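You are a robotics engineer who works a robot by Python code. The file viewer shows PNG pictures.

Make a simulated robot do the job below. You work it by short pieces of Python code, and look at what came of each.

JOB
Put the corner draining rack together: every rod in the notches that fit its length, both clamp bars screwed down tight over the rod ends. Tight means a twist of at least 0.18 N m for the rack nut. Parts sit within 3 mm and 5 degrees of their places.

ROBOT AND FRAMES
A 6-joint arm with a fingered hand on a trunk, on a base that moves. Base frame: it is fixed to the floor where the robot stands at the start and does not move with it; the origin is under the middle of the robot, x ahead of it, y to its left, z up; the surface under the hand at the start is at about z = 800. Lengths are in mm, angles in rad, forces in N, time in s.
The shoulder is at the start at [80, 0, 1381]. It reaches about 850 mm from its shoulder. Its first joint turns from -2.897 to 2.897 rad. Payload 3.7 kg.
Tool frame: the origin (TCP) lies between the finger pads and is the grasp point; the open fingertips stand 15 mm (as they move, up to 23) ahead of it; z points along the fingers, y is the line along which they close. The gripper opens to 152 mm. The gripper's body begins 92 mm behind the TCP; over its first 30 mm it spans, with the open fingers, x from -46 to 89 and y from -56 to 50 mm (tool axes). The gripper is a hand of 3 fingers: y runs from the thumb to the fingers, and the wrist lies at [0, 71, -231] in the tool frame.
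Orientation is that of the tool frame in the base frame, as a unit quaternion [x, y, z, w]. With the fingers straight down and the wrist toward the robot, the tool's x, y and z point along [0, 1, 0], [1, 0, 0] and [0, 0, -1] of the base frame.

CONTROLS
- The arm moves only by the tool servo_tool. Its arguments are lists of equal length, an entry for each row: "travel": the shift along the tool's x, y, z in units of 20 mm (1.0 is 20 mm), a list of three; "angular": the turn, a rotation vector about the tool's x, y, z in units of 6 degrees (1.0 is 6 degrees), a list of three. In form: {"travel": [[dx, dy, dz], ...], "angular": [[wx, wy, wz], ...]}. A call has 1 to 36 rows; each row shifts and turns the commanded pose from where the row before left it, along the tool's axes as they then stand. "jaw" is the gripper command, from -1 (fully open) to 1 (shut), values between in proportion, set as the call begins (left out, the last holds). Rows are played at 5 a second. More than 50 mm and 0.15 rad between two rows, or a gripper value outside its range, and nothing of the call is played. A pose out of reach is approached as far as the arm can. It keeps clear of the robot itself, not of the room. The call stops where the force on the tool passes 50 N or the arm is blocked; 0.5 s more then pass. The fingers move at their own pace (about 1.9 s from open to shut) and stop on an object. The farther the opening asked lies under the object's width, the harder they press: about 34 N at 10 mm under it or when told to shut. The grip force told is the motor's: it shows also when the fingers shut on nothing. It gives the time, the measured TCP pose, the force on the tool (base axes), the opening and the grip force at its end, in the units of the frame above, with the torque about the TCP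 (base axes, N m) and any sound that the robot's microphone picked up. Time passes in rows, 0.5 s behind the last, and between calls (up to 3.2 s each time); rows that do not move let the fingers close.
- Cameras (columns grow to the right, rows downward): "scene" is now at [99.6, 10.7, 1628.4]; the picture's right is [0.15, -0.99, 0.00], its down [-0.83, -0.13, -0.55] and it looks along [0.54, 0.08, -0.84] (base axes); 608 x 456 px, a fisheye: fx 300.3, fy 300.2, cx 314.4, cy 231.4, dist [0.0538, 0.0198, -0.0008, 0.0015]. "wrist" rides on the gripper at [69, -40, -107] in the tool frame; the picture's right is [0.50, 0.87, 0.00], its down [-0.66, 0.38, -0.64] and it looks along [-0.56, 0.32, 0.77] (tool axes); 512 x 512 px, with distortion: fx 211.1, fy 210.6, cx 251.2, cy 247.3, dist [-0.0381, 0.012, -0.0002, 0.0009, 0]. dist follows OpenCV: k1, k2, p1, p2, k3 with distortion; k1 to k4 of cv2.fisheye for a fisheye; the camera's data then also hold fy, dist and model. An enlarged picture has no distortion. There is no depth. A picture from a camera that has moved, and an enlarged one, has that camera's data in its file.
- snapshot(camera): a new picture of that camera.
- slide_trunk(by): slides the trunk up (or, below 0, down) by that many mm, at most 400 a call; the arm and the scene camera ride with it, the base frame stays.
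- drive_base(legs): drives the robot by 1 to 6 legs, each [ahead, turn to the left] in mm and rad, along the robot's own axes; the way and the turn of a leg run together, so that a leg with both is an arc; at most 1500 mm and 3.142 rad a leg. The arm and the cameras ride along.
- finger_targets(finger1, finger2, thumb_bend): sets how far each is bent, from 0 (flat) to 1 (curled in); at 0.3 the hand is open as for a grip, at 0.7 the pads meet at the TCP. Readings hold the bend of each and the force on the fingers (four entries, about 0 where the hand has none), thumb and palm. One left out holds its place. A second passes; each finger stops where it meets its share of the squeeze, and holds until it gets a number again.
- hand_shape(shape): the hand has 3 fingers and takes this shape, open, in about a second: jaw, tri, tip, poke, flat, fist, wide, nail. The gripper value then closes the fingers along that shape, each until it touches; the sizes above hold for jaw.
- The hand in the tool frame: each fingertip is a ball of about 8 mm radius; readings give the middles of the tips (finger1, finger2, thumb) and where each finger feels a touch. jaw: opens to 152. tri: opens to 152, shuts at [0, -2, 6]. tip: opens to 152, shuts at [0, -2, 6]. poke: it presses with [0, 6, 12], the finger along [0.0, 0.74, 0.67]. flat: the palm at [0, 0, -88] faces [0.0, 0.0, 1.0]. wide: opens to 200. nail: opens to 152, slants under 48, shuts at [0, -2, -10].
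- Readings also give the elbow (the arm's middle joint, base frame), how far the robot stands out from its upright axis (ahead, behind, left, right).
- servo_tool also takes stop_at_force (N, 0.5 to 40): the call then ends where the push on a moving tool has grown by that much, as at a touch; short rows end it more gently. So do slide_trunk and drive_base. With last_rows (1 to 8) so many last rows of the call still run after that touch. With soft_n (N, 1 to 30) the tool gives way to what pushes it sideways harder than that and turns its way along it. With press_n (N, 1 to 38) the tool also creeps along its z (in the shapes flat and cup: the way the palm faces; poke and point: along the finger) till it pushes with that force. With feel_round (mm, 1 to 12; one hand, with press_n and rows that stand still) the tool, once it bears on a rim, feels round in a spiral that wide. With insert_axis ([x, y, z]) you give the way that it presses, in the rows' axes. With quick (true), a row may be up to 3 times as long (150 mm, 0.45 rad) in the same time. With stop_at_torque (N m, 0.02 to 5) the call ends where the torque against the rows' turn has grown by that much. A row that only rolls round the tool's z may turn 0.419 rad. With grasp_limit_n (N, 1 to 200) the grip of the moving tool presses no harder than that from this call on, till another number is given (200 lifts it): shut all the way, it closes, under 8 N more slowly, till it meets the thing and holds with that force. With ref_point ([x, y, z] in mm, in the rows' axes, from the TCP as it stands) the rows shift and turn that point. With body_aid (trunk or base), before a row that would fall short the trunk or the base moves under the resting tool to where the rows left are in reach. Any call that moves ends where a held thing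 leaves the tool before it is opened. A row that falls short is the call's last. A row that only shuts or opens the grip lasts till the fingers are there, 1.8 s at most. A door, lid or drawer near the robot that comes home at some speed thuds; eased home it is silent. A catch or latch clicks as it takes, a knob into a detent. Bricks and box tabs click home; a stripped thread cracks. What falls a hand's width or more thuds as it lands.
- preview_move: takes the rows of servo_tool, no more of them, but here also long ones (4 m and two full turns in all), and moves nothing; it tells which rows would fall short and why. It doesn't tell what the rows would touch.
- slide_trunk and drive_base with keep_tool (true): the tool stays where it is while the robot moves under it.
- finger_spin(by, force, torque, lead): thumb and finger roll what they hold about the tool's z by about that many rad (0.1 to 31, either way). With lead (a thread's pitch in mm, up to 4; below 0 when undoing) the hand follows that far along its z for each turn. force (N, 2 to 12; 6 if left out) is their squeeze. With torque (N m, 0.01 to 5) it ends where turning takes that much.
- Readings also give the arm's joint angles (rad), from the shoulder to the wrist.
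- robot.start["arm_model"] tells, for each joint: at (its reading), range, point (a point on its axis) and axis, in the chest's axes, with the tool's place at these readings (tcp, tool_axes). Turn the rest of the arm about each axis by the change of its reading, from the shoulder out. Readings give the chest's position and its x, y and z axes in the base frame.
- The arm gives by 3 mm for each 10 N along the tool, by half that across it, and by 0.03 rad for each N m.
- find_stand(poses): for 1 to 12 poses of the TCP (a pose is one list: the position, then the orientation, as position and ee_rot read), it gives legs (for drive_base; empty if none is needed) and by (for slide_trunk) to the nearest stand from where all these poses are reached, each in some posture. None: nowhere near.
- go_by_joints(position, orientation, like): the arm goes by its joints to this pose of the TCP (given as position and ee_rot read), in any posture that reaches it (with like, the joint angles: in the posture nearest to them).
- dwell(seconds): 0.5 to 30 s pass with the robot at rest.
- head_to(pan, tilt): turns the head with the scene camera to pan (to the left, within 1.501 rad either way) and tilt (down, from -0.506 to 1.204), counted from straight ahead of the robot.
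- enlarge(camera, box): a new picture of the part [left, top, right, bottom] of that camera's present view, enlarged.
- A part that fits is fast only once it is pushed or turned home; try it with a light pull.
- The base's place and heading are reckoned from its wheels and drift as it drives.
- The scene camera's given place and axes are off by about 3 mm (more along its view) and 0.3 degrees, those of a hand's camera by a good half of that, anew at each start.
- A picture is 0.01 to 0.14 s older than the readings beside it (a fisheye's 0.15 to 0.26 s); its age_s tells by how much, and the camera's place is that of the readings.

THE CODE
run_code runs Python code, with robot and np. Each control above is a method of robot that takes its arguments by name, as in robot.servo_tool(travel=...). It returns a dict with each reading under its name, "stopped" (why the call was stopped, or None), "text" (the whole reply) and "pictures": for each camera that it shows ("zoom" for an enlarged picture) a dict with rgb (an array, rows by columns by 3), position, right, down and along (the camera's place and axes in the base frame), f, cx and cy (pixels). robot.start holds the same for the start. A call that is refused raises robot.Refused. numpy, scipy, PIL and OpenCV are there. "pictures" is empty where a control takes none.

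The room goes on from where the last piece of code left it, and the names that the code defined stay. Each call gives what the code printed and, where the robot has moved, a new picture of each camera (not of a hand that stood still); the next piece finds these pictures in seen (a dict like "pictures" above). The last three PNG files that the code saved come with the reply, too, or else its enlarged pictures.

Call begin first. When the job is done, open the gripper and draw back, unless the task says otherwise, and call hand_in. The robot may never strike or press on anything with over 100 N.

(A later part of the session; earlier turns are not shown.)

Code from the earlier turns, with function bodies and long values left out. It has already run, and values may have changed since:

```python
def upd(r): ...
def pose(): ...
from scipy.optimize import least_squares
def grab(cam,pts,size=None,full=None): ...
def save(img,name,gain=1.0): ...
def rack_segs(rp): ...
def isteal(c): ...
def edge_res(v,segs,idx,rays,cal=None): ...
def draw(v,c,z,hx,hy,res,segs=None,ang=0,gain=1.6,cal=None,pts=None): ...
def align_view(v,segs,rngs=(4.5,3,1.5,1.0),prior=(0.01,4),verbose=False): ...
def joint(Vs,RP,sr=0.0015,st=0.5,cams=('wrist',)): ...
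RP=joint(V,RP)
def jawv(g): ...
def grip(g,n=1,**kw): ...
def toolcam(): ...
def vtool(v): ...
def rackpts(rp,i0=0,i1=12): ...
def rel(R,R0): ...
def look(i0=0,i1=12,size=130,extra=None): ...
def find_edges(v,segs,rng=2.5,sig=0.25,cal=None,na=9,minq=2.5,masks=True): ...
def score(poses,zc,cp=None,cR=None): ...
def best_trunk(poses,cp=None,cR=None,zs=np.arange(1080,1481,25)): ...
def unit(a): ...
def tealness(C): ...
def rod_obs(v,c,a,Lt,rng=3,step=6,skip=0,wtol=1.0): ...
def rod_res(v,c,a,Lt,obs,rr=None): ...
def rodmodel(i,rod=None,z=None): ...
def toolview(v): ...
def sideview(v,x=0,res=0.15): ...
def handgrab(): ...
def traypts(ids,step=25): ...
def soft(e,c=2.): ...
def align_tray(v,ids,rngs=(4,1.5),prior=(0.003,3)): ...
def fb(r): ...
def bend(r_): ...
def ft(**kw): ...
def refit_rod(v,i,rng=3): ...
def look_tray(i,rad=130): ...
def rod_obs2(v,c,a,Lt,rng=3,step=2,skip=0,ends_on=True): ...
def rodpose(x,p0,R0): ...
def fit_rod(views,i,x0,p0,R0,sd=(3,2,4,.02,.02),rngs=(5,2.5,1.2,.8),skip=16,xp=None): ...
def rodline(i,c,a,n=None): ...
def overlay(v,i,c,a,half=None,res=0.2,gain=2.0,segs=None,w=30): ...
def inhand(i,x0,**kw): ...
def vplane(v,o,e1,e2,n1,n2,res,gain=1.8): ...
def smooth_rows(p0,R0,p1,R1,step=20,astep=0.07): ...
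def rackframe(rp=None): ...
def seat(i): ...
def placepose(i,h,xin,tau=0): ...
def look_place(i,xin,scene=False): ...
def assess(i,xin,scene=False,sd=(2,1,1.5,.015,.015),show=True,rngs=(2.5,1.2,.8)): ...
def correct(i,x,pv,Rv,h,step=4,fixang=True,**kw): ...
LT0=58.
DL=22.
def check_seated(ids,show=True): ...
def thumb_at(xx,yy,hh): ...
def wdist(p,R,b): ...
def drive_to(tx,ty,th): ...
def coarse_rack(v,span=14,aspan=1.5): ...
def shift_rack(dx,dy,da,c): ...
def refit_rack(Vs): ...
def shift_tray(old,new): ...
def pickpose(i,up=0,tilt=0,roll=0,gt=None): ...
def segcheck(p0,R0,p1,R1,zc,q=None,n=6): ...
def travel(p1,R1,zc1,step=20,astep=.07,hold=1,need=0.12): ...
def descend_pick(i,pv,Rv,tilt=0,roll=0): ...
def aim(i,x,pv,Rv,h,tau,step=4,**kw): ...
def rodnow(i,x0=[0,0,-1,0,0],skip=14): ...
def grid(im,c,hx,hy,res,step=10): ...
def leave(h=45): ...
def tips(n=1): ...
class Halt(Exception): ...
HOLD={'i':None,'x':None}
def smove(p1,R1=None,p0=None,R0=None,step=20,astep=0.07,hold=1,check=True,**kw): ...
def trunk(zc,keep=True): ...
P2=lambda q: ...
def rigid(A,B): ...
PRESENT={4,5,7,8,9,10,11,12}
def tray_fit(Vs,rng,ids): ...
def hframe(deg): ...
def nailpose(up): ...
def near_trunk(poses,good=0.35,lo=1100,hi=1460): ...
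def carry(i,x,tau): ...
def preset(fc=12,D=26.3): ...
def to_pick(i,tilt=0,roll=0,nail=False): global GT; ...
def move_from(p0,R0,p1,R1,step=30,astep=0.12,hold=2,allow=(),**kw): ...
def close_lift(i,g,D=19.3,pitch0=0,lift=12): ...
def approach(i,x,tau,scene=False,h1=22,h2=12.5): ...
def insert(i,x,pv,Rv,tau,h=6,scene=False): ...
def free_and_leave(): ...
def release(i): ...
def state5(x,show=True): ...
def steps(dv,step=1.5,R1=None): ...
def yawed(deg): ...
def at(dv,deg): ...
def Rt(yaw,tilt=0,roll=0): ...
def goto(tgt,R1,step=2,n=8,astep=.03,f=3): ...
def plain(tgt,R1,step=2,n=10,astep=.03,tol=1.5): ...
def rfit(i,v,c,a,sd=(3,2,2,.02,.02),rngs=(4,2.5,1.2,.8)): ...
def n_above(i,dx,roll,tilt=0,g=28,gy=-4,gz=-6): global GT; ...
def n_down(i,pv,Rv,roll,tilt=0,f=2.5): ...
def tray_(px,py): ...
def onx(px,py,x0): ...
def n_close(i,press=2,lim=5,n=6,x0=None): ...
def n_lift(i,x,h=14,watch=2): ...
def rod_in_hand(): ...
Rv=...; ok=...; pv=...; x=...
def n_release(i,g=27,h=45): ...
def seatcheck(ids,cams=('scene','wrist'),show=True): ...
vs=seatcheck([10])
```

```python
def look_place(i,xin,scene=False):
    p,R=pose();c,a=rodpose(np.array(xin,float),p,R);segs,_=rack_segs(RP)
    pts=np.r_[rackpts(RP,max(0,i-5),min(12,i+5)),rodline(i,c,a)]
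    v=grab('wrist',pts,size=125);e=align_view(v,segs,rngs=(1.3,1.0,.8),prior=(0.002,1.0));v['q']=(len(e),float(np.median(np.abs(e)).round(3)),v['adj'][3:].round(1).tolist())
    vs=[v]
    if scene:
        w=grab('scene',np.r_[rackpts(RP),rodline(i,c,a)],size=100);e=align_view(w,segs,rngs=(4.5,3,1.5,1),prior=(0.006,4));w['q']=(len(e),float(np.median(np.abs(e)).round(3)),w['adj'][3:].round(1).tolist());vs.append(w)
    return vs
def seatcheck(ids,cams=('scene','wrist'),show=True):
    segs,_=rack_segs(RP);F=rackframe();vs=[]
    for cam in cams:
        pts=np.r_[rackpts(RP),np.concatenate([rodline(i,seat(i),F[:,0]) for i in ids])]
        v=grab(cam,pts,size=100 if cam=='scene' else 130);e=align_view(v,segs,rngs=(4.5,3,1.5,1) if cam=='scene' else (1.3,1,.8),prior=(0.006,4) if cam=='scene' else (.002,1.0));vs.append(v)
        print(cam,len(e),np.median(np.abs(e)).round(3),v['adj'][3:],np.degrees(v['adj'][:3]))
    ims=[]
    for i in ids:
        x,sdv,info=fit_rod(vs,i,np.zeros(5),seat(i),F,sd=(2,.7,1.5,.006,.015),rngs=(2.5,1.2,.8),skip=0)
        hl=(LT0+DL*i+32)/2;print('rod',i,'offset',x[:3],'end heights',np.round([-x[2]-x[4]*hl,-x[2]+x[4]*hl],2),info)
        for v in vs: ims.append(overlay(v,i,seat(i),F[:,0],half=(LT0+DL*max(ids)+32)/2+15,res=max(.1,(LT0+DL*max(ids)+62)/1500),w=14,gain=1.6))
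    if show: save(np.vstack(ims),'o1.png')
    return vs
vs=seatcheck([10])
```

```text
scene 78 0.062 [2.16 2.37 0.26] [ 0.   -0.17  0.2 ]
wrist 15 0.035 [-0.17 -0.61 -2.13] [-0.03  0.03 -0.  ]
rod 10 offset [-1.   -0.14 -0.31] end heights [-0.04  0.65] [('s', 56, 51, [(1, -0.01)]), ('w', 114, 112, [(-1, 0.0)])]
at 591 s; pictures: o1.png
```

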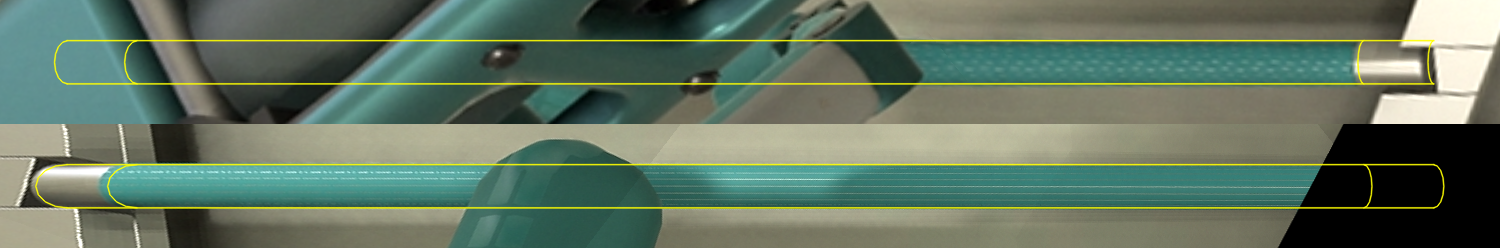

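```python
PRESENT.discard(10)
def n_pick(i,dx,roll,tilt=0,gy=-3.8,gz=-5):
    p0,R0=pose()
    if p0[2]<878: smove(np.r_[p0[:2],885],step=15)
    v,pv,Rv=n_above(i,dx,roll,tilt,gy=gy,gz=gz)
    v,pv,Rv,g=n_down(i,pv,Rv,roll,tilt)
    if g[2]>-1.5 or abs(g[1]-gy)>2.5: raise Halt('not deep enough or off: '+str(g))
    x=n_close(i,x0=[g[0],-6,-5,0,np.tan(np.radians(-tilt))])
    return n_lift(i,x,watch=1)
x=n_pick(12,0,-15)
```

```text
trunk 1398.1 0.32867581447622474
(54, 0.09, [0.0, -0.0, 0.0]) [0.25 0.91 1.5 ] [ 0.02  0.   -0.11]
[ 611.78 -116.19   -0.09] (140, 1) [ 611.88 -115.49   -0.09]
err [-1.14  1.19 -0.39] [-0.39  0.32 -0.  ]
(40, 0.04, [-0.1, 0.0, 0.0]) err at +13 [1.55 1.04 1.12] [ 0.29 -0.07  0.08]
gap=26.9 ff=0.0 F=[-0.14, -0.06, -0.17] fingers=[0.0, 0.1, 0.0, 0.0, 0.1, 0.1] tips=[[18.6, 11.4, -10.3], [-19.6, 10.2, -10.2], [-0.1, -22.2, -9.8]] touch=None
(14, 0.04, [-0.0, 0.0]) rod centre in tool [-0.65 -2.54 -5.34] wanted [ 0.  -3.8 -5. ]
None [612.1, -107.7, 812.4] gap=9.4 ff=5.8 F=[0.57, 4.47, 2.66] fingers=[5.6, 5.4, 0.0, 0.1, 5.5, 0.1] tips=[[8.3, 4.6, -10.2], [-8.3, 5.3, -9.9], [0.1, -17.6, -10.2]] touch=[[8.1, -1.2, -8.5], [-6.2, -0.4, -9.2], [-0.2, -11.9, -9.6]]
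inhand [ 0.57 -5.98 -7.99] [ 0.15 -0.3 ] [('w', 98, 90, [(-1, 0.0)])]
[611.4, -111.7, 822.7] gap=8.0 ff=5.2 F=[-0.7, 0.1, 0.3] fingers=[0.0, 5.1, 0.0, 0.0, 4.8, 0.0] tips=[[7.2, 4.2, -10.1], [-7.0, 3.7, -9.7], [0.3, -17.6, -10.6]] touch=[None, [-3.2, -0.7, -7.6], [-0.3, -12.4, -8.4]]
603.4 inhand [ 1.61 -6.99 -4.52] [ 0.03 -1.61] [('w', 98, 96, [(-1, 0.0)])]
gap=8.0 ff=5.2 F=[-0.7, 0.1, 0.3] fingers=[0.0, 5.1, 0.0, 0.0, 4.8, 0.0] tips=[[7.2, 4.2, -10.1], [-7.0, 3.7, -9.7], [0.3, -17.6, -10.6]] touch=[None, [-3.2, -0.7, -7.6], [-0.3, -12.4, -8.4]]
at 603 s; pictures: scene, wrist, o3.png, o2.png
```

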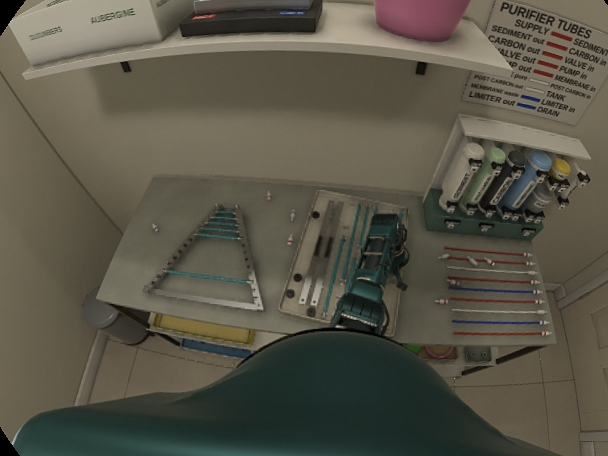

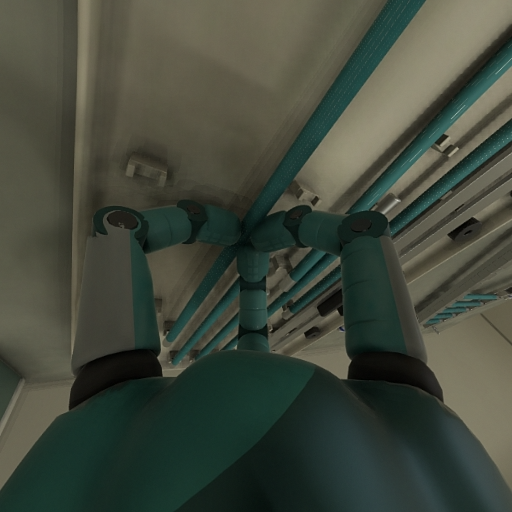

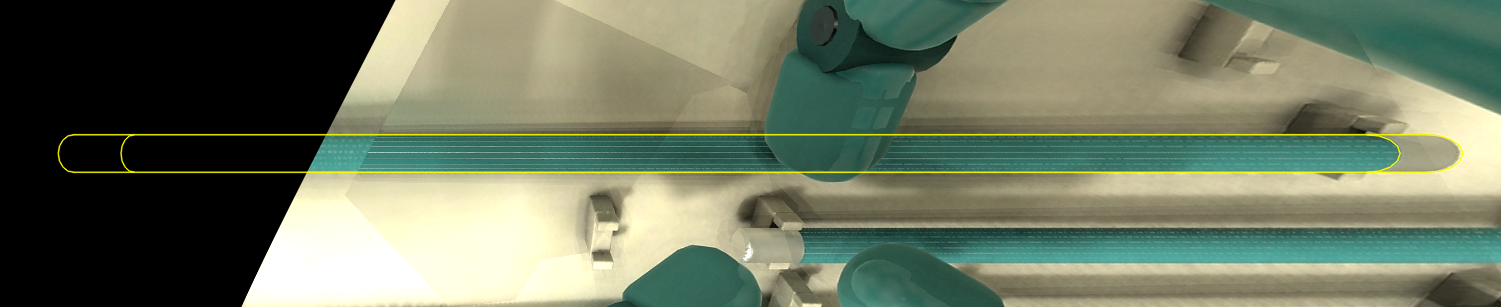

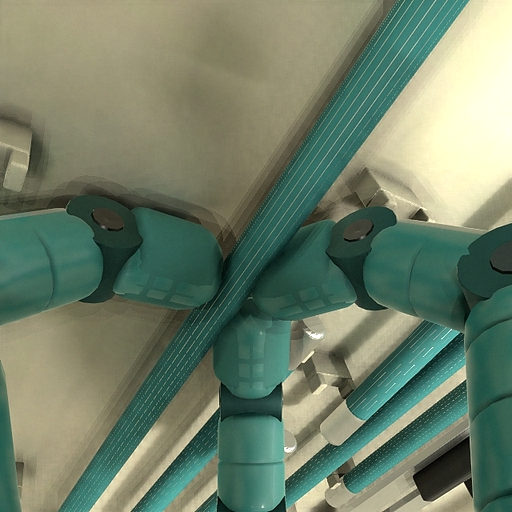

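```python
r=upd(robot.dwell(seconds=2));print(fb(r))
x1,sd,info,v=inhand(12,x,sd=(3,2,3,.04,.08),rngs=(6,4,2.5,1.2,.8));print(x1[:3],np.degrees(x1[3:]))
assert abs(x1[4]-x[4])<.02
x=carry(12,x1,0)
x,pv,Rv,d,al,vs=approach(12,x,0,scene=True)
```

```text
gap=8.0 ff=4.7 F=[0.04, -0.09, -0.72] fingers=[0.0, 5.2, 0.0, 0.0, 5.0, 0.0] tips=[[7.2, 4.2, -10.1], [-7.0, 3.7, -9.7], [0.3, -17.6, -10.6]] touch=[None, [-3.2, -0.1, -7.3], [0.2, -11.8, -8.0]]
[ 1.89 -6.91 -4.32] [ 0.05 -1.5 ]
up [611.8, -112.5, 887.6] gap=8.0 ff=4.9 F=[-0.5, 0.0, -0.3] fingers=[0.1, 0.1, 0.1, 0.1, 5.1, 0.0] tips=[[7.2, 4.2, -10.1], [-7.0, 3.7, -9.7], [0.3, -17.6, -10.6]] touch=[None, None, [0.8, -12.1, -7.3]]
   held? [ 2.5  -6.99 -4.36] [ 0.11 -1.43] [('w', 56, 55, [(-1, 0.0)])]
trunk 1397.9 0.5460611911341468
t=614.8 pos=[456.4, 395.7, 889.3] q=[0.727, -0.687, 0.001, -0.002] F=[0.4, 0.1, -0.8] T=[0.0, 0.03, -0.02] gap=7.9 ff=4.6 stop=None gap=7.9 ff=4.6 F=[0.4, 0.1, -0.8] fingers=[4.6, 5.7, 0.1, 0.1, 6.0, 0.0] tips=[[7.2, 4.2, -10.1], [-6.6, 3.1, -9.4], [0.3, -17.6, -10.6]] touch=[[2.9, 0.3, -6.2], [-3.0, -1.1, -5.9], [-0.4, -12.2, -7.0]]
inhand [ 3.5  -7.25 -3.43] [ 0.4  -0.76] [2.18 0.25 0.77] [('w', 94, 94, [(-1, 0.0)])]
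q [(12, 0.064, [0.1, -0.4, -0.3]), (91, 0.088, [2.9, 3.5, 3.5])] inhand [ 3.64 -7.15 -3.12] [ 0.42 -0.57] sd [0.2  0.04 0.1 ] [('w', 91, 91, [(-1, -0.03)]), ('s', 64, 61, [(-1, 0.03)])]
  rod vs seat: along -1.58 toward robot 0.63 height 19.97 | right end: near 0.93 h 18.62 | left end: near 0.33 h 21.33
q [(10, 0.067, [0.2, 0.1, 0.6]), (90, 0.11, [2.8, 4.1, 3.5])] inhand [-0.17 -7.05 -2.65] [ 0.3  -1.08] sd [0.14 0.04 0.1 ] [('w', 94, 94, [(-1, 0.0)]), ('s', 66, 61, [(-1, 1.91), (1, -0.08)])]
  rod vs seat: along -3.79 toward robot -0.37 height 13.28 | right end: near -0.18 h 14.96 | left end: near -0.55 h 11.60
q [(11, 0.022, [0.2, 0.1, 1.0]), (90, 0.114, [2.4, 4.3, 2.1])] inhand [-0.14 -6.86 -2.06] [ 0.37 -0.83] sd [0.13 0.04 0.1 ] [('w', 93, 93, [(-1, 0.01)]), ('s', 62, 59, [(1, -0.01)])]
  rod vs seat: along 0.57 toward robot 0.25 height 11.61 | right end: near 0.45 h 11.00 | left end: near 0.05 h 12.23
at 619 s; pictures: scene, wrist, o3.png, o1.png
```

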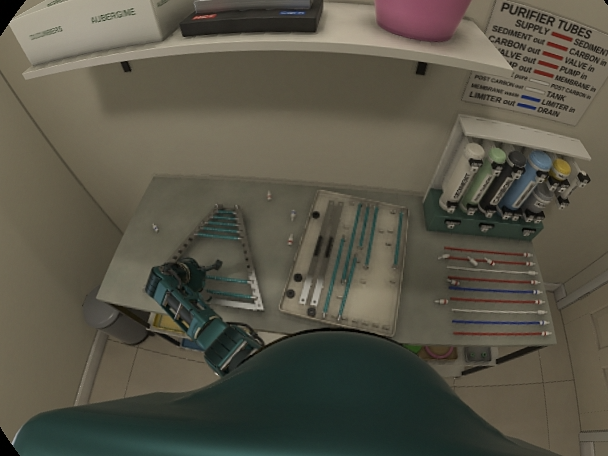

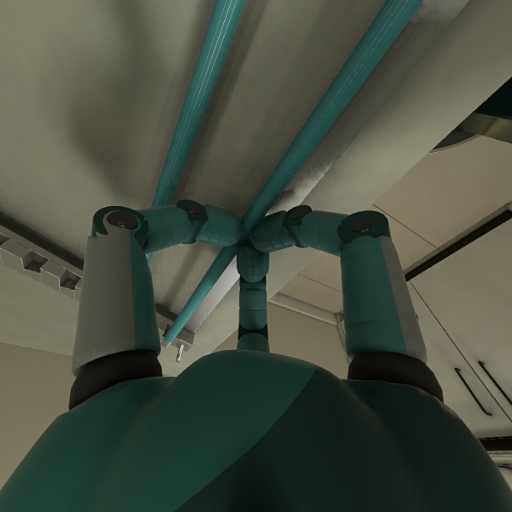

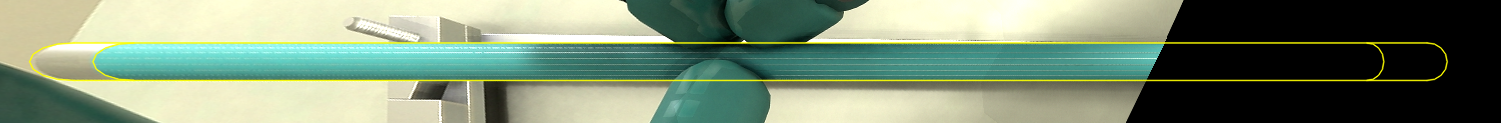

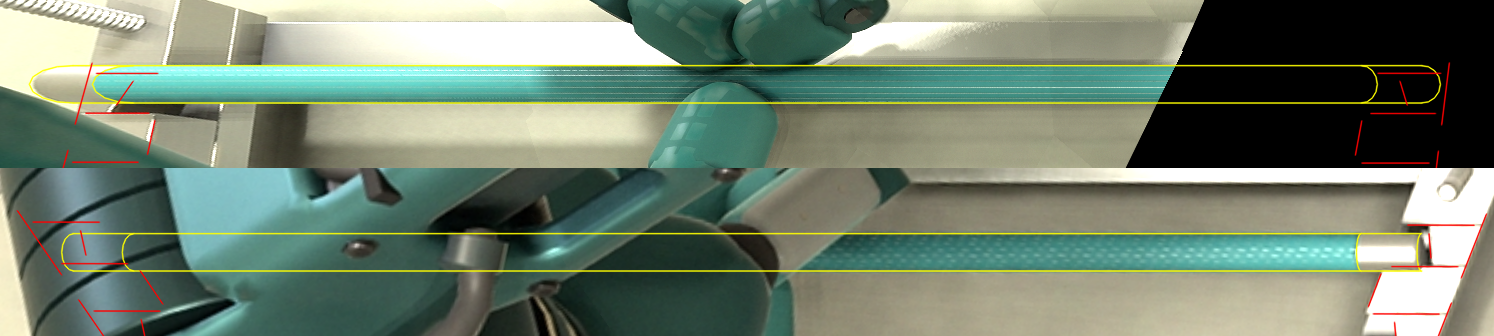

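```python
def n_insert(i,x,pv,Rv,tau,hs=(5,1.5)):
    for h in hs:
        r=aim(i,x,pv,Rv,h,tau,step=2,stop_at_force=2.5);print(fb(r))
        x,pv,Rv,d,al,vs=assess(i,x,scene=True,rngs=(3.5,2.5,1.2,.8));hl=(LT0+DL*i+32)/2;HOLD['x']=x
        ok=abs(d[0])<1.6 and -d[2]+abs(al[2])*hl<max(h+3.5,6) and abs(d[1])+abs(al[1])*hl<2.4
        if not ok: break
    return ok,x,pv,Rv,d,al
ok,x,pv,Rv,d,al=n_insert(12,x,pv,Rv,0);print(ok)
if ok:
    r=n_release(12,h=60);vs=seatcheck([10,12])
```

```text
gap=7.9 ff=5.5 F=[-0.29, 0.25, -1.17] fingers=[4.6, 5.8, 0.0, 0.0, 6.3, 0.0] tips=[[7.2, 4.2, -10.1], [-6.6, 3.1, -9.4], [0.3, -17.6, -10.6]] touch=[[3.6, -0.4, -5.7], [-2.8, -1.7, -6.2], [-1.0, -12.3, -6.6]]
q [(10, 0.063, [0.5, -0.4, -0.2]), (91, 0.101, [2.6, 3.9, 2.5])] inhand [ 0.15 -7.02 -2.6 ] [ 0.33 -0.92] sd [0.14 0.04 0.11] [('w', 93, 84, [(-1, 0.01)]), ('s', 62, 59, [(1, -0.01)])]
  rod vs seat: along 0.13 toward robot 0.31 height 5.10 | right end: near 0.49 h 4.80 | left end: near 0.13 h 5.40
gap=7.9 ff=4.9 F=[-0.14, -0.98, -0.78] fingers=[4.5, 6.2, 0.1, 0.1, 6.3, 0.1] tips=[[7.2, 4.2, -10.1], [-6.6, 3.1, -9.4], [0.3, -17.6, -10.6]] touch=[[3.7, 0.6, -6.5], [-2.7, -1.2, -5.4], [-0.9, -12.4, -7.4]]
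q [(9, 0.062, [0.4, -0.9, -0.6]), (91, 0.092, [1.8, 5.1, 1.9])] inhand [ 0.21 -7.12 -2.96] [ 0.29 -1.11] sd [0.13 0.04 0.1 ] [('w', 91, 91, [(-1, 0.01)]), ('s', 63, 58, [(1, -0.01)])]
  rod vs seat: along -0.94 toward robot 0.28 height 0.96 | right end: near 0.31 h 1.02 | left end: near 0.24 h 0.90
True
open gap=27.1 ff=0.2 F=[0.2, 0.07, -0.11] fingers=[0.0, 0.0, 0.0, 0.0, 0.0, 0.0] tips=[[19.3, 11.6, -10.8], [-18.7, 11.0, -10.4], [0.1, -21.8, -10.3]] touch=None
up [446.7, 393.9, 831.5] gap=27.1 ff=0.1 F=[0.2, 0.0, 0.2] fingers=[0.0, 0.0, 0.0, 0.0, 0.0, 0.0] tips=[[19.3, 11.6, -10.8], [-18.7, 11.0, -10.4], [0.1, -21.8, -10.3]] touch=None
scene 54 0.126 [-20.17  45.31  -0.6 ] [-2.92 -1.79  0.18]
wrist 10 0.043 [ 0.01  1.86 -1.13] [-0.    0.03 -0.02]
rod 10 offset [-0.86  0.36 -0.18] end heights [-1.62  1.97] [('s', 34, 13, [(1, 0.0)]), ('w', 83, 80, [(-1, -0.01)])]
rod 12 offset [-0.93  0.72 -0.71] end heights [-0.59  2.02] [('s', 30, 10, [(1, 0.0)]), ('w', 106, 104, [(-1, -0.0)])]
at 626 s; pictures: scene, wrist, o1.png
```

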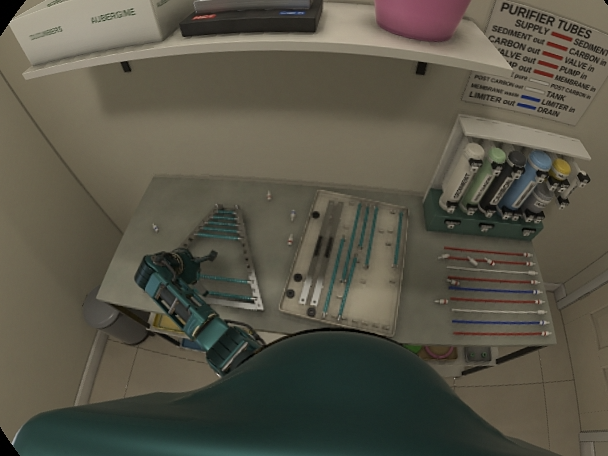

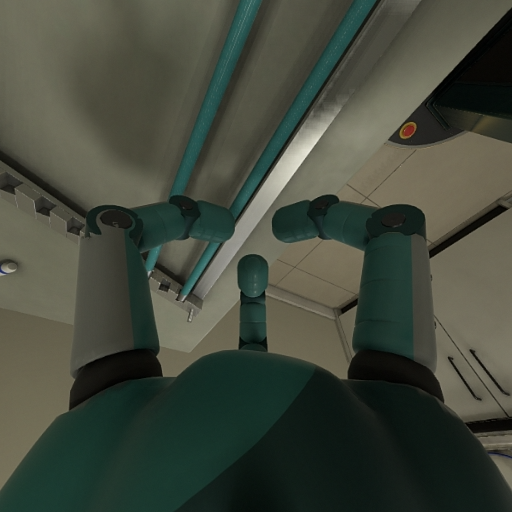

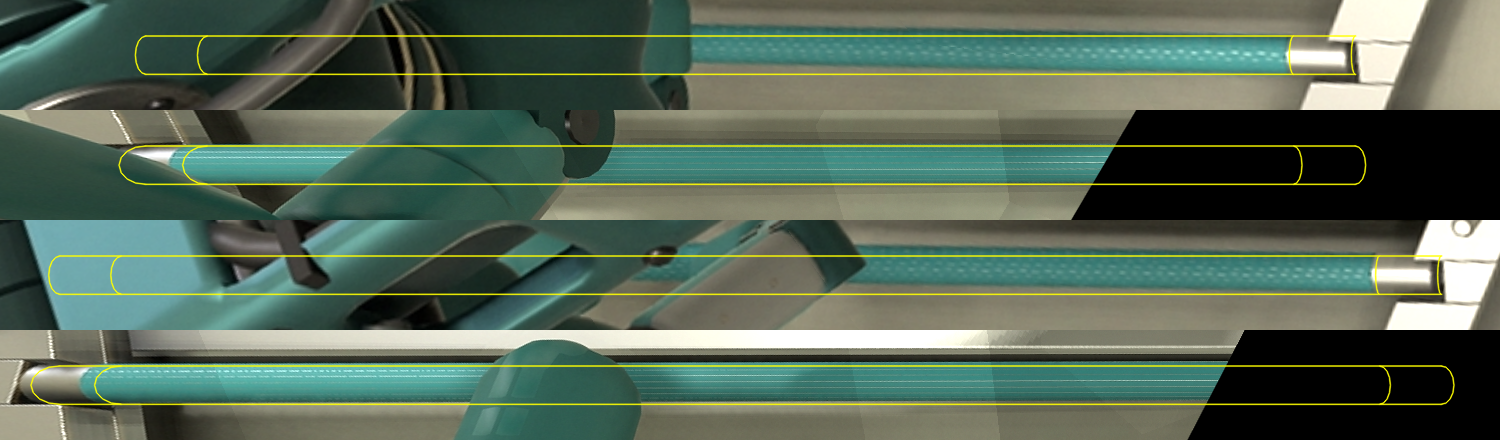

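```python
ADJ0={'scene':np.array([0,-.002,.003,2.3,3.2,1.5]),'wrist':np.zeros(6)}
def align2(v,segs,rngs,prior,mean=None):
    mean=ADJ0[v['cam']] if mean is None else mean;v['adj']=mean.copy()
    for rg in rngs:
        idx,rays,s=find_edges(v,segs,rg)
        if len(idx)<3: e=np.zeros(1);continue
        def f(x):
            v['adj']=x;return np.r_[soft(edge_res(v,segs,idx,rays)/0.2,max(1.5,rg*2)),(x-mean)[:3]/prior[0],(x-mean)[3:]/prior[1]]
        o=least_squares(f,v['adj'].copy(),x_scale=[.002]*3+[1]*3);v['adj']=o.x;e=edge_res(v,segs,idx,rays)
    v['q']=(len(e),float(np.median(np.abs(e)).round(3)),v['adj'][3:].round(1).tolist());return e
def rackview(cam,pts):
    segs,_=rack_segs(RP);v=grab(cam,pts,size=100 if cam=='scene' else 125)
    align2(v,segs,(3,1.5,1) if cam=='scene' else (1.3,1,.8),(0.004,2.5) if cam=='scene' else (.002,1.0));return v
def look_place(i,xin,scene=False):
    p,R=pose();c,a=rodpose(np.array(xin,float),p,R)
    vs=[rackview('wrist',np.r_[rackpts(RP,max(0,i-5),min(12,i+5)),rodline(i,c,a)])]
    if scene: vs.append(rackview('scene',np.r_[rackpts(RP),rodline(i,c,a)]))
    return vs
def seatcheck(ids,cams=('scene','wrist'),show=True):
    F=rackframe();vs=[rackview(cam,np.r_[rackpts(RP),np.concatenate([rodline(i,seat(i),F[:,0]) for i in ids])]) for cam in cams];print([v['q'] for v in vs])
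    ims=[]
    for i in ids:
        x,sdv,info=fit_rod(vs,i,np.zeros(5),seat(i),F,sd=(2,.7,1.5,.006,.015),rngs=(2.5,1.2,.8),skip=0)
        hl=(LT0+DL*i+32)/2;print('rod',i,'offset',x[:3],'end heights',np.round([-x[2]-x[4]*hl,-x[2]+x[4]*hl],2),info)
        for v in vs: ims.append(overlay(v,i,seat(i),F[:,0],half=(LT0+DL*max(ids)+32)/2+15,res=max(.1,(LT0+DL*max(ids)+62)/1500),w=14,gain=1.6))
    if show: save(np.vstack(ims),'o1.png')
    return vs
vs=seatcheck([10,12])
PRESENT.discard(12)
for i,dx in ((8,0),(8,5),(5,0),(5,10),(11,0),(7,0)):
    GT=np.array([-dx,-5,-5.])
    for tl in (0,4): print(i,dx,tl,near_trunk([pickpose(i,0,tl,-15),pickpose(i,70,tl,-15)],good=.25,lo=1080))
```

```text
[(83, 0.123, [0.7, 5.3, 1.3]), (10, 0.064, [0.0, 1.2, -1.0])]
rod 10 offset [-0.27  0.61 -1.99] end heights [2.07 1.91] [('s', 78, 75, [(1, 0.01)]), ('w', 81, 76, [(-1, -0.01)])]
rod 12 offset [-0.84  0.7  -1.4 ] end heights [0.96 1.84] [('s', 67, 50, [(1, 0.02)]), ('w', 105, 103, [(-1, -0.02)])]
8 0 0 (np.float64(1200.0), np.float64(0.19743305056174804))
8 0 4 (np.float64(1230.0), np.float64(0.25232274139412514))
8 5 0 (np.float64(1200.0), np.float64(0.1875223482251014))
8 5 4 (np.float64(1260.0), np.float64(0.2460235031697962))
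5 0 0 (np.float64(1080.0), np.float64(-0.022005944702562168))
5 0 4 (np.float64(1140.0), np.float64(0.206255176759379))
5 10 0 (np.float64(1110.0), np.float64(0.1759038815546896))
5 10 4 (np.float64(1200.0), np.float64(0.19685697866577972))
11 0 0 (np.float64(1290.0), np.float64(0.2389667610622208))
11 0 4 (np.float64(1320.0), np.float64(0.2690924292207893))
7 0 0 (np.float64(1080.0), np.float64(-0.006647695937019391))
7 0 4 (np.float64(1140.0), np.float64(0.2491936682962994))
at 626 s; pictures: o1.png
```

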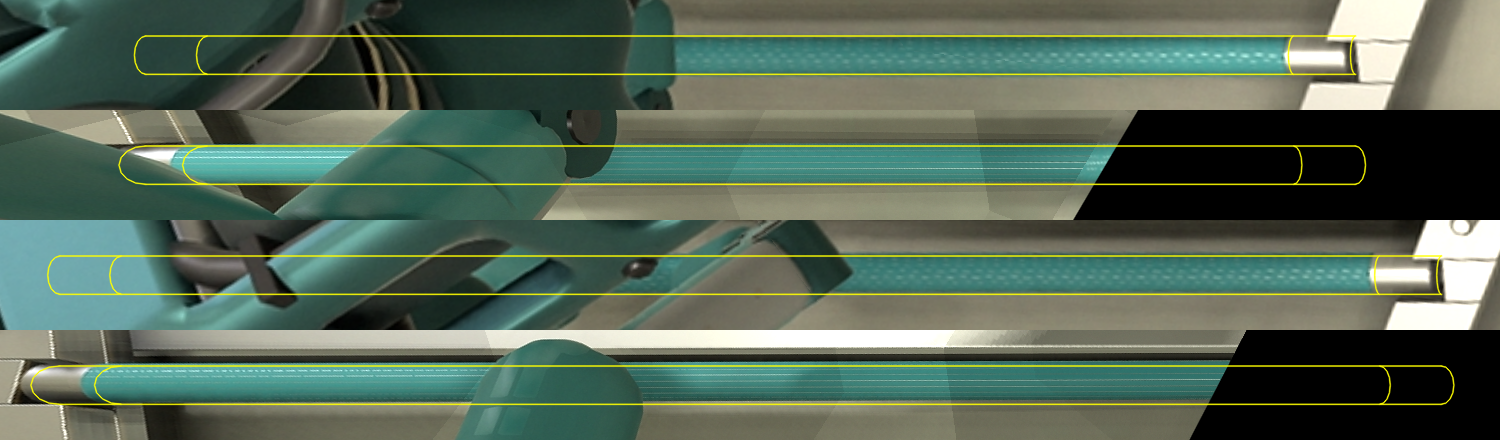

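```python
x=n_pick(8,2,-15,gy=-4.8)
vs=seatcheck([4,10,12],cams=('scene',))
```

```text
trunk 1200.0 0.20834015313387932
(66, 0.14, [0.0, -0.1]) [-1.38 -0.54  0.03] [ 0.09  0.   -0.04]
[750.21 -98.12  -0.09] (124, 1) [749.78 -98.6   -0.09]
err [-0.52 -0.46  0.47] [ 0.42 -0.02  0.2 ]
(92, 0.11, [0.0, -0.1]) err at +13 [ 0.48  0.27 -0.44] [-0.11 -0.07  0.32]
gap=27.6 ff=0.1 F=[-0.15, 0.16, 0.04] fingers=[0.0, 0.0, 0.0, 0.1, 0.0, 0.1] tips=[[19.3, 11.6, -10.8], [-18.7, 11.0, -10.4], [-0.1, -22.7, -8.9]] touch=None
(72, 0.07, [0.1, -0.1]) rod centre in tool [-2.1  -3.84 -4.93] wanted [-2.  -4.8 -5. ]
None [748.4, -91.8, 811.8] gap=11.1 ff=5.2 F=[1.72, 1.75, 1.97] fingers=[0.9, 7.6, 0.0, 0.1, 6.0, 0.1] tips=[[9.7, 5.6, -12.8], [-8.2, 5.5, -9.6], [-0.1, -17.6, -10.0]] touch=[[10.4, -0.7, -9.5], [-8.1, -0.9, -8.2], [0.0, -10.8, -7.8]]
inhand [-1.11 -4.95 -5.03] [-0.01  0.78] [('w', 104, 89, [(-1, 0.0)])]
[748.5, -94.2, 826.5] gap=10.8 ff=4.8 F=[-0.1, 0.2, -0.6] fingers=[1.6, 4.6, 0.1, 0.0, 6.0, 0.1] tips=[[8.8, 4.7, -11.9], [-7.1, 3.8, -10.1], [-0.1, -17.6, -10.0]] touch=[[7.5, -1.9, -8.2], [-6.1, -1.8, -9.8], [-0.1, -10.3, -8.9]]
644.6 inhand [-0.63 -6.34 -6.54] [ 1.11 -2.13] [('w', 108, 102, [(-1, 0.0)])]
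gap=10.8 ff=4.8 F=[-0.1, 0.2, -0.6] fingers=[1.6, 4.6, 0.1, 0.0, 6.0, 0.1] tips=[[8.8, 4.7, -11.9], [-7.1, 3.8, -10.1], [-0.1, -17.6, -10.0]] touch=[[7.5, -1.9, -8.2], [-6.1, -1.8, -9.8], [-0.1, -10.3, -8.9]]
[(114, 0.109, [2.7, 3.3, 0.8])]
rod 4 offset [-0.91  0.08 -0.11] end heights [-0.02  0.24] [('s', 136, 131, [(-1, -0.01), (1, 0.0)])]
rod 10 offset [-0.8   0.12 -0.44] end heights [0.46 0.43] [('s', 138, 137, [(-1, -0.0), (1, 0.0)])]
rod 12 offset [-1.34  0.43 -0.07] end heights [-0.05  0.18] [('s', 138, 137, [(-1, -0.0), (1, -0.0)])]
at 645 s; pictures: scene, wrist, o3.png, o2.png, o1.png
```

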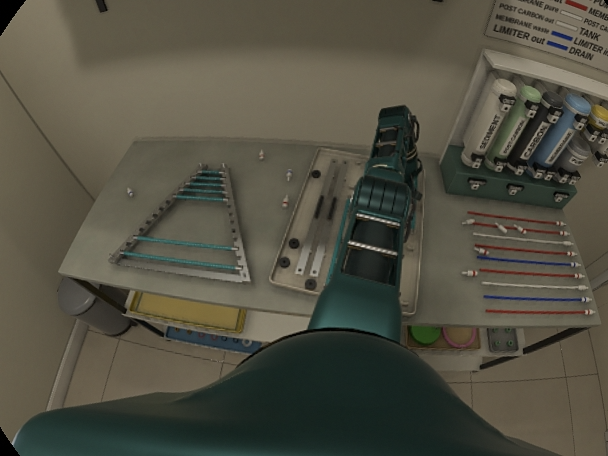

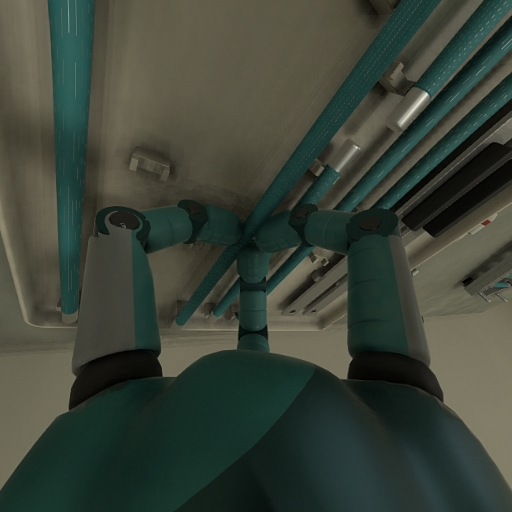

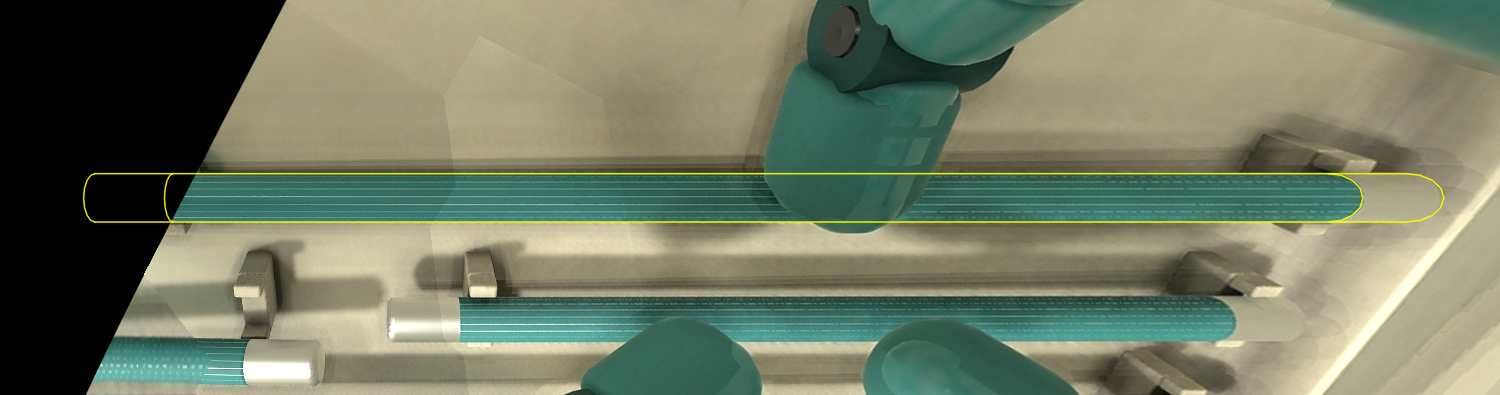

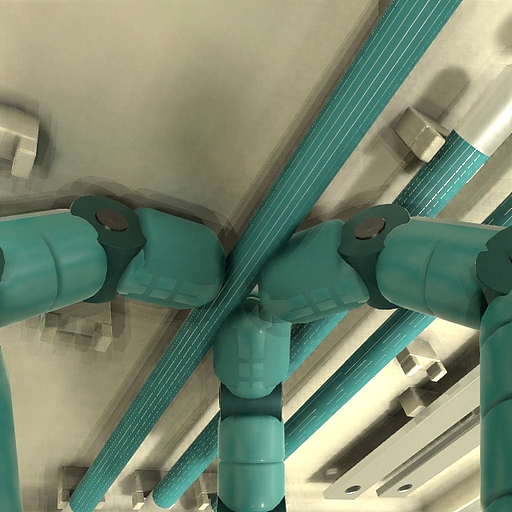

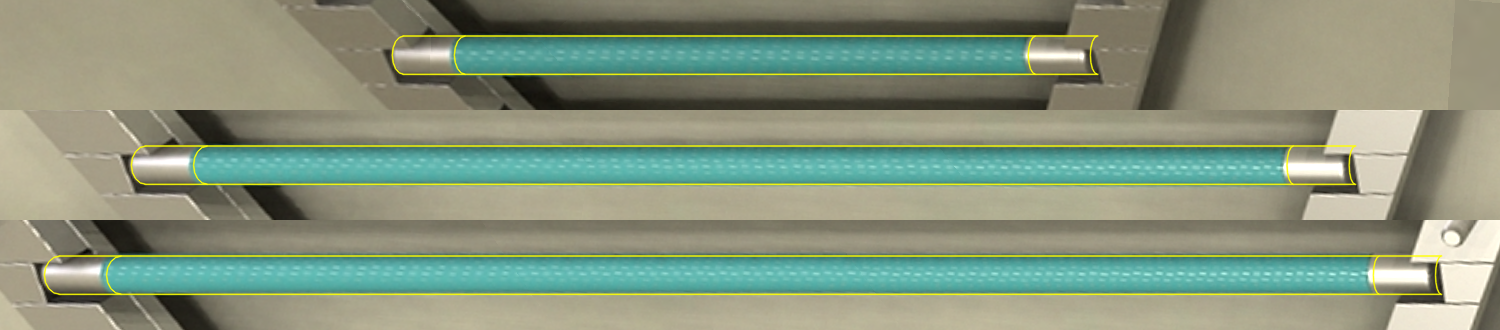

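```python
def n_place(i,x,tau,hs=(5,1.5),rel_=True):
    x=carry(i,x,tau)
    x,pv,Rv,d,al,vs=approach(i,x,tau,scene=True)
    ok,x,pv,Rv,d,al=n_insert(i,x,pv,Rv,tau,hs);print('ok',ok)
    if ok and rel_:
        r=n_release(i,h=60);vs=seatcheck([i])
    return ok,x,pv,Rv,d,al
ok,x,pv,Rv,d,al=n_place(8,x,0)
```

```text
up [749.1, -92.6, 887.9] gap=10.8 ff=5.4 F=[-0.3, 0.7, -0.7] fingers=[1.8, 4.3, 0.0, 0.0, 6.0, 0.0] tips=[[8.8, 4.7, -11.9], [-7.1, 3.8, -10.1], [-0.1, -17.6, -10.0]] touch=[[8.2, -2.3, -8.5], [-7.4, -2.2, -9.1], [0.5, -11.2, -7.4]]
   held? [ 0.25 -6.59 -7.33] [ 1.18 -2.28] [('w', 76, 72, [(-1, 0.0)])]
trunk 1198.0 0.3684220667041229
t=654.1 pos=[554.7, 398.8, 883.1] q=[0.729, -0.684, -0.001, 0.0] F=[0.4, 0.1, -1.0] T=[0.02, -0.01, 0.01] gap=10.4 ff=4.8 stop=None gap=10.4 ff=4.8 F=[0.4, 0.1, -1.0] fingers=[3.5, 3.1, 0.0, 0.1, 6.4, 0.0] tips=[[8.8, 4.7, -11.9], [-7.1, 3.8, -10.1], [-0.1, -17.6, -10.0]] touch=[[6.0, -2.4, -7.1], [-5.9, -2.0, -7.1], [0.0, -11.1, -8.5]]
inhand [ 0.44 -6.6  -5.86] [ 1.83 -7.67] [2.97 0.28 0.77] [('w', 96, 96, [])]
q [(26, 0.048, [0.9, -0.7, 0.2]), (84, 0.1, [1.7, 3.5, 0.4])] inhand [-1.03 -6.   -3.81] [ 1.81 -7.9 ] sd [0.13 0.04 0.08] [('w', 89, 89, [(-1, 0.01)]), ('s', 46, 44, [(1, -0.01)])]
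  rod vs seat: along -3.50 toward robot 0.56 height 19.60 | right end: near 1.45 h 20.25 | left end: near -0.33 h 18.95
q [(27, 0.048, [0.7, -0.2, -0.4]), (84, 0.091, [1.9, 3.8, 0.5])] inhand [-0.88 -6.1  -3.88] [ 1.61 -8.52] sd [0.13 0.04 0.08] [('w', 85, 85, [(-1, 0.01)]), ('s', 46, 45, [(1, -0.01)])]
  rod vs seat: along 0.75 toward robot 0.21 height 13.15 | right end: near -0.34 h 15.36 | left end: near 0.75 h 10.94
q [(6, 0.127, [0.4, -0.1, -0.4]), (86, 0.109, [1.9, 3.8, 0.5])] inhand [ 0.45 -6.26 -4.37] [ 1.42 -9.45] sd [0.11 0.04 0.08] [('w', 84, 82, [(-1, -0.01)]), ('s', 44, 43, [(-1, 0.06), (1, -0.04)])]
  rod vs seat: along 0.35 toward robot 1.10 height 14.64 | right end: near -0.23 h 16.39 | left end: near 2.42 h 12.90
q [(26, 0.064, [0.1, 0.1, -0.7]), (87, 0.108, [1.9, 3.7, 0.5])] inhand [-0.73 -6.18 -3.88] [ 1.45 -9.95] sd [0.14 0.04 0.09] [('w', 83, 83, [(-1, -0.02)]), ('s', 45, 44, [(-1, 0.4), (1, -0.17)])]
  rod vs seat: along -0.86 toward robot -1.48 height 10.78 | right end: near -0.62 h 11.99 | left end: near -2.34 h 9.56
gap=10.3 ff=5.4 F=[0.45, 0.2, -0.25] fingers=[3.7, 2.9, 0.0, 0.0, 6.9, 0.0] tips=[[9.3, 4.8, -13.2], [-7.1, 3.8, -10.1], [-0.1, -17.6, -10.0]] touch=[[6.3, -2.7, -6.0], [-4.8, -1.6, -5.8], [0.2, -10.5, -8.4]]
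q [(8, 0.091, [0.5, -0.9, -0.1]), (83, 0.091, [1.9, 3.6, 0.5])] inhand [-0.17 -6.2  -4.13] [ 1.67 -9.01] sd [0.13 0.04 0.08] [('w', 91, 90, [(-1, -0.01)]), ('s', 45, 42, [(1, 0.01)])]
  rod vs seat: along 0.83 toward robot 1.34 height 5.08 | right end: near 1.32 h 2.81 | left end: near 1.36 h 7.34
gap=10.3 ff=5.3 F=[-0.11, 0.02, -0.58] fingers=[3.7, 3.5, 0.1, 0.1, 6.7, 0.1] tips=[[9.3, 4.8, -13.2], [-7.1, 3.8, -10.1], [-0.1, -17.6, -10.0]] touch=[[7.0, -2.9, -5.8], [-6.1, -1.9, -6.2], [0.0, -10.6, -8.4]]
q [(30, 0.054, [0.6, -1.3, -0.0]), (90, 0.088, [2.4, 2.7, -0.5])] inhand [-0.54 -6.12 -3.88] [ 1.51 -9.39] sd [0.13 0.04 0.08] [('w', 91, 90, [(-1, -0.01)]), ('s', 44, 43, [(-1, 1.71), (1, -0.06)])]
  rod vs seat: along -0.04 toward robot -0.32 height 1.09 | right end: near -0.53 h 1.85 | left end: near -0.11 h 0.33
ok True
open gap=26.8 ff=0.2 F=[0.05, 0.12, -0.35] fingers=[0.0, 0.0, 0.0, 0.0, 0.0, 0.0] tips=[[17.7, 10.2, -10.2], [-18.8, 10.9, -10.1], [0.9, -22.6, -9.4]] touch=None
up [548.1, 399.8, 830.4] gap=26.8 ff=0.1 F=[0.0, -0.1, -0.3] fingers=[0.0, 0.1, 0.0, 0.1, 0.1, 0.0] tips=[[17.7, 10.2, -10.2], [-18.8, 10.9, -10.1], [0.9, -22.6, -9.4]] touch=None
[(81, 0.099, [2.0, 2.8, -0.6]), (30, 0.045, [0.6, -0.7, -0.0])]
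rod 8 offset [-0.31  0.23 -0.34] end heights [0.35 0.33] [('s', 62, 59, [(1, 0.02)]), ('w', 104, 102, [(-1, -0.01)])]
at 668 s; pictures: scene, wrist, o3.png, o1.png
```

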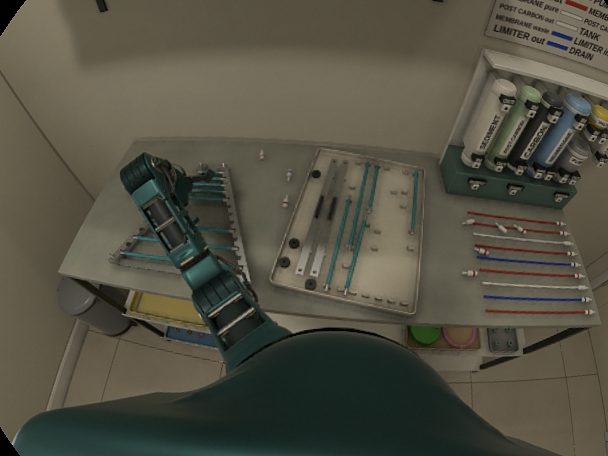

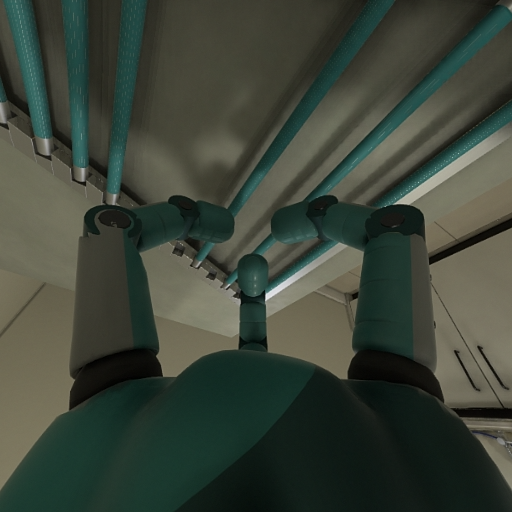

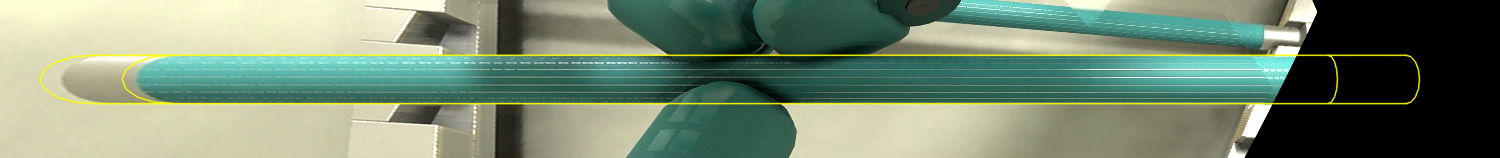

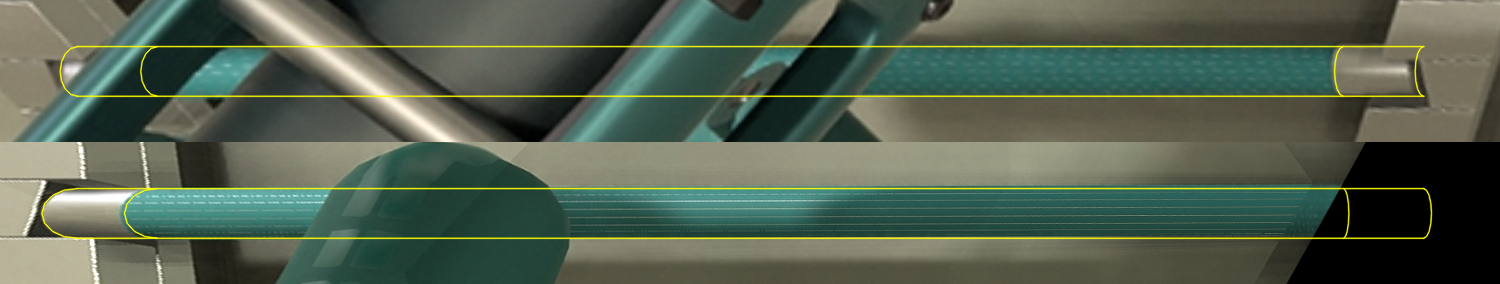

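```python
PRESENT.discard(8);print(PRESENT)
GT=np.array([-14,-4.5,-4.5]);print(near_trunk([pickpose(5,0,2,-16),pickpose(5,70,2,-16)],good=.25,lo=1080))
def n_pick(i,dx,roll,tilt=0,gy=-4.5,gz=-4.5,press=1.5):
    p0,R0=pose()
    if p0[2]<878: smove(np.r_[p0[:2],885],step=15)
    v,pv,Rv=n_above(i,dx,roll,tilt,gy=gy,gz=gz)
    v,pv,Rv,g=n_down(i,pv,Rv,roll,tilt)
    if g[2]>-1.5 or abs(g[1]-gy)>2.5: raise Halt('not deep enough or off: '+str(g))
    x=n_close(i,press=press,x0=[g[0],-6,-5,0,np.tan(np.radians(-tilt))])
    return n_lift(i,x,watch=2)
x=n_pick(5,14,-16,tilt=2,gy=-4.2,gz=-4,press=0)
```

```text
{5, 7, 9, 11}
(np.float64(1170.0), np.float64(0.17489265927269781))
trunk 1170.0 0.1742673055812809
(50, 0.17, [-0.1, 0.1, -0.1]) [-0.83 -2.24  2.9 ] [0.16 0.09 0.13]
[778.4  -70.2   -0.09] (82, 2) [778.53 -70.64  -0.09]
err [-1.35 -0.87  1.06] [0.08 0.29 0.1 ]
(40, 0.13, [-0.0, 0.1]) err at +13 [-0.36  0.85 -0.94] [-0.38 -0.24  0.09]
gap=27.3 ff=0.1 F=[0.12, 0.4, 0.45] fingers=[0.1, 0.0, 0.1, 0.1, 0.1, 0.1] tips=[[18.7, 10.9, -9.3], [-18.8, 10.9, -10.1], [0.0, -23.0, -9.9]] touch=None
(32, 0.11, [0.0]) rod centre in tool [-14.37  -4.04  -2.87] wanted [-14.   -4.2  -4. ]
None [765.5, -62.0, 813.8] gap=7.6 ff=4.9 F=[0.09, 1.09, 1.02] fingers=[6.0, 6.3, 0.0, 0.0, 5.6, 0.0] tips=[[8.4, 3.6, -9.1], [-7.2, 4.5, -9.2], [-0.5, -16.5, -9.4]] touch=[[5.1, 1.5, -6.9], [-5.6, 0.0, -7.6], [0.2, -10.6, -7.9]]
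inhand [-14.19  -5.82  -3.84] [-0.1  -2.38] [('w', 98, 92, [(-1, -0.0), (1, 0.0)])]
[764.7, -64.2, 826.1] gap=7.1 ff=5.4 F=[-0.1, -0.1, -0.8] fingers=[6.0, 5.9, 0.1, 0.1, 5.1, 0.0] tips=[[8.4, 3.6, -9.1], [-6.8, 3.5, -8.7], [-0.2, -17.3, -8.8]] touch=[[2.4, 1.7, -5.5], [-2.7, 2.2, -5.2], [0.3, -10.7, -8.0]]
682.1 inhand [-13.96  -6.31  -2.09] [ 0.03 -6.12] [('w', 100, 100, [(-1, -0.0), (1, 0.0)])]
685.1 inhand [-13.96  -6.32  -2.11] [ 0.03 -6.16] [('w', 99, 99, [(-1, -0.0), (1, 0.0)])]
gap=7.1 ff=4.8 F=[0.01, 0.03, -0.46] fingers=[6.0, 5.9, 0.0, 0.1, 5.1, 0.0] tips=[[8.4, 3.6, -9.1], [-6.8, 3.5, -8.7], [-0.2, -17.3, -8.8]] touch=[[3.0, 2.0, -5.7], [-3.1, 2.6, -5.6], [0.0, -10.4, -8.3]]
at 685 s; pictures: scene, wrist, o3.png, o2.png
```

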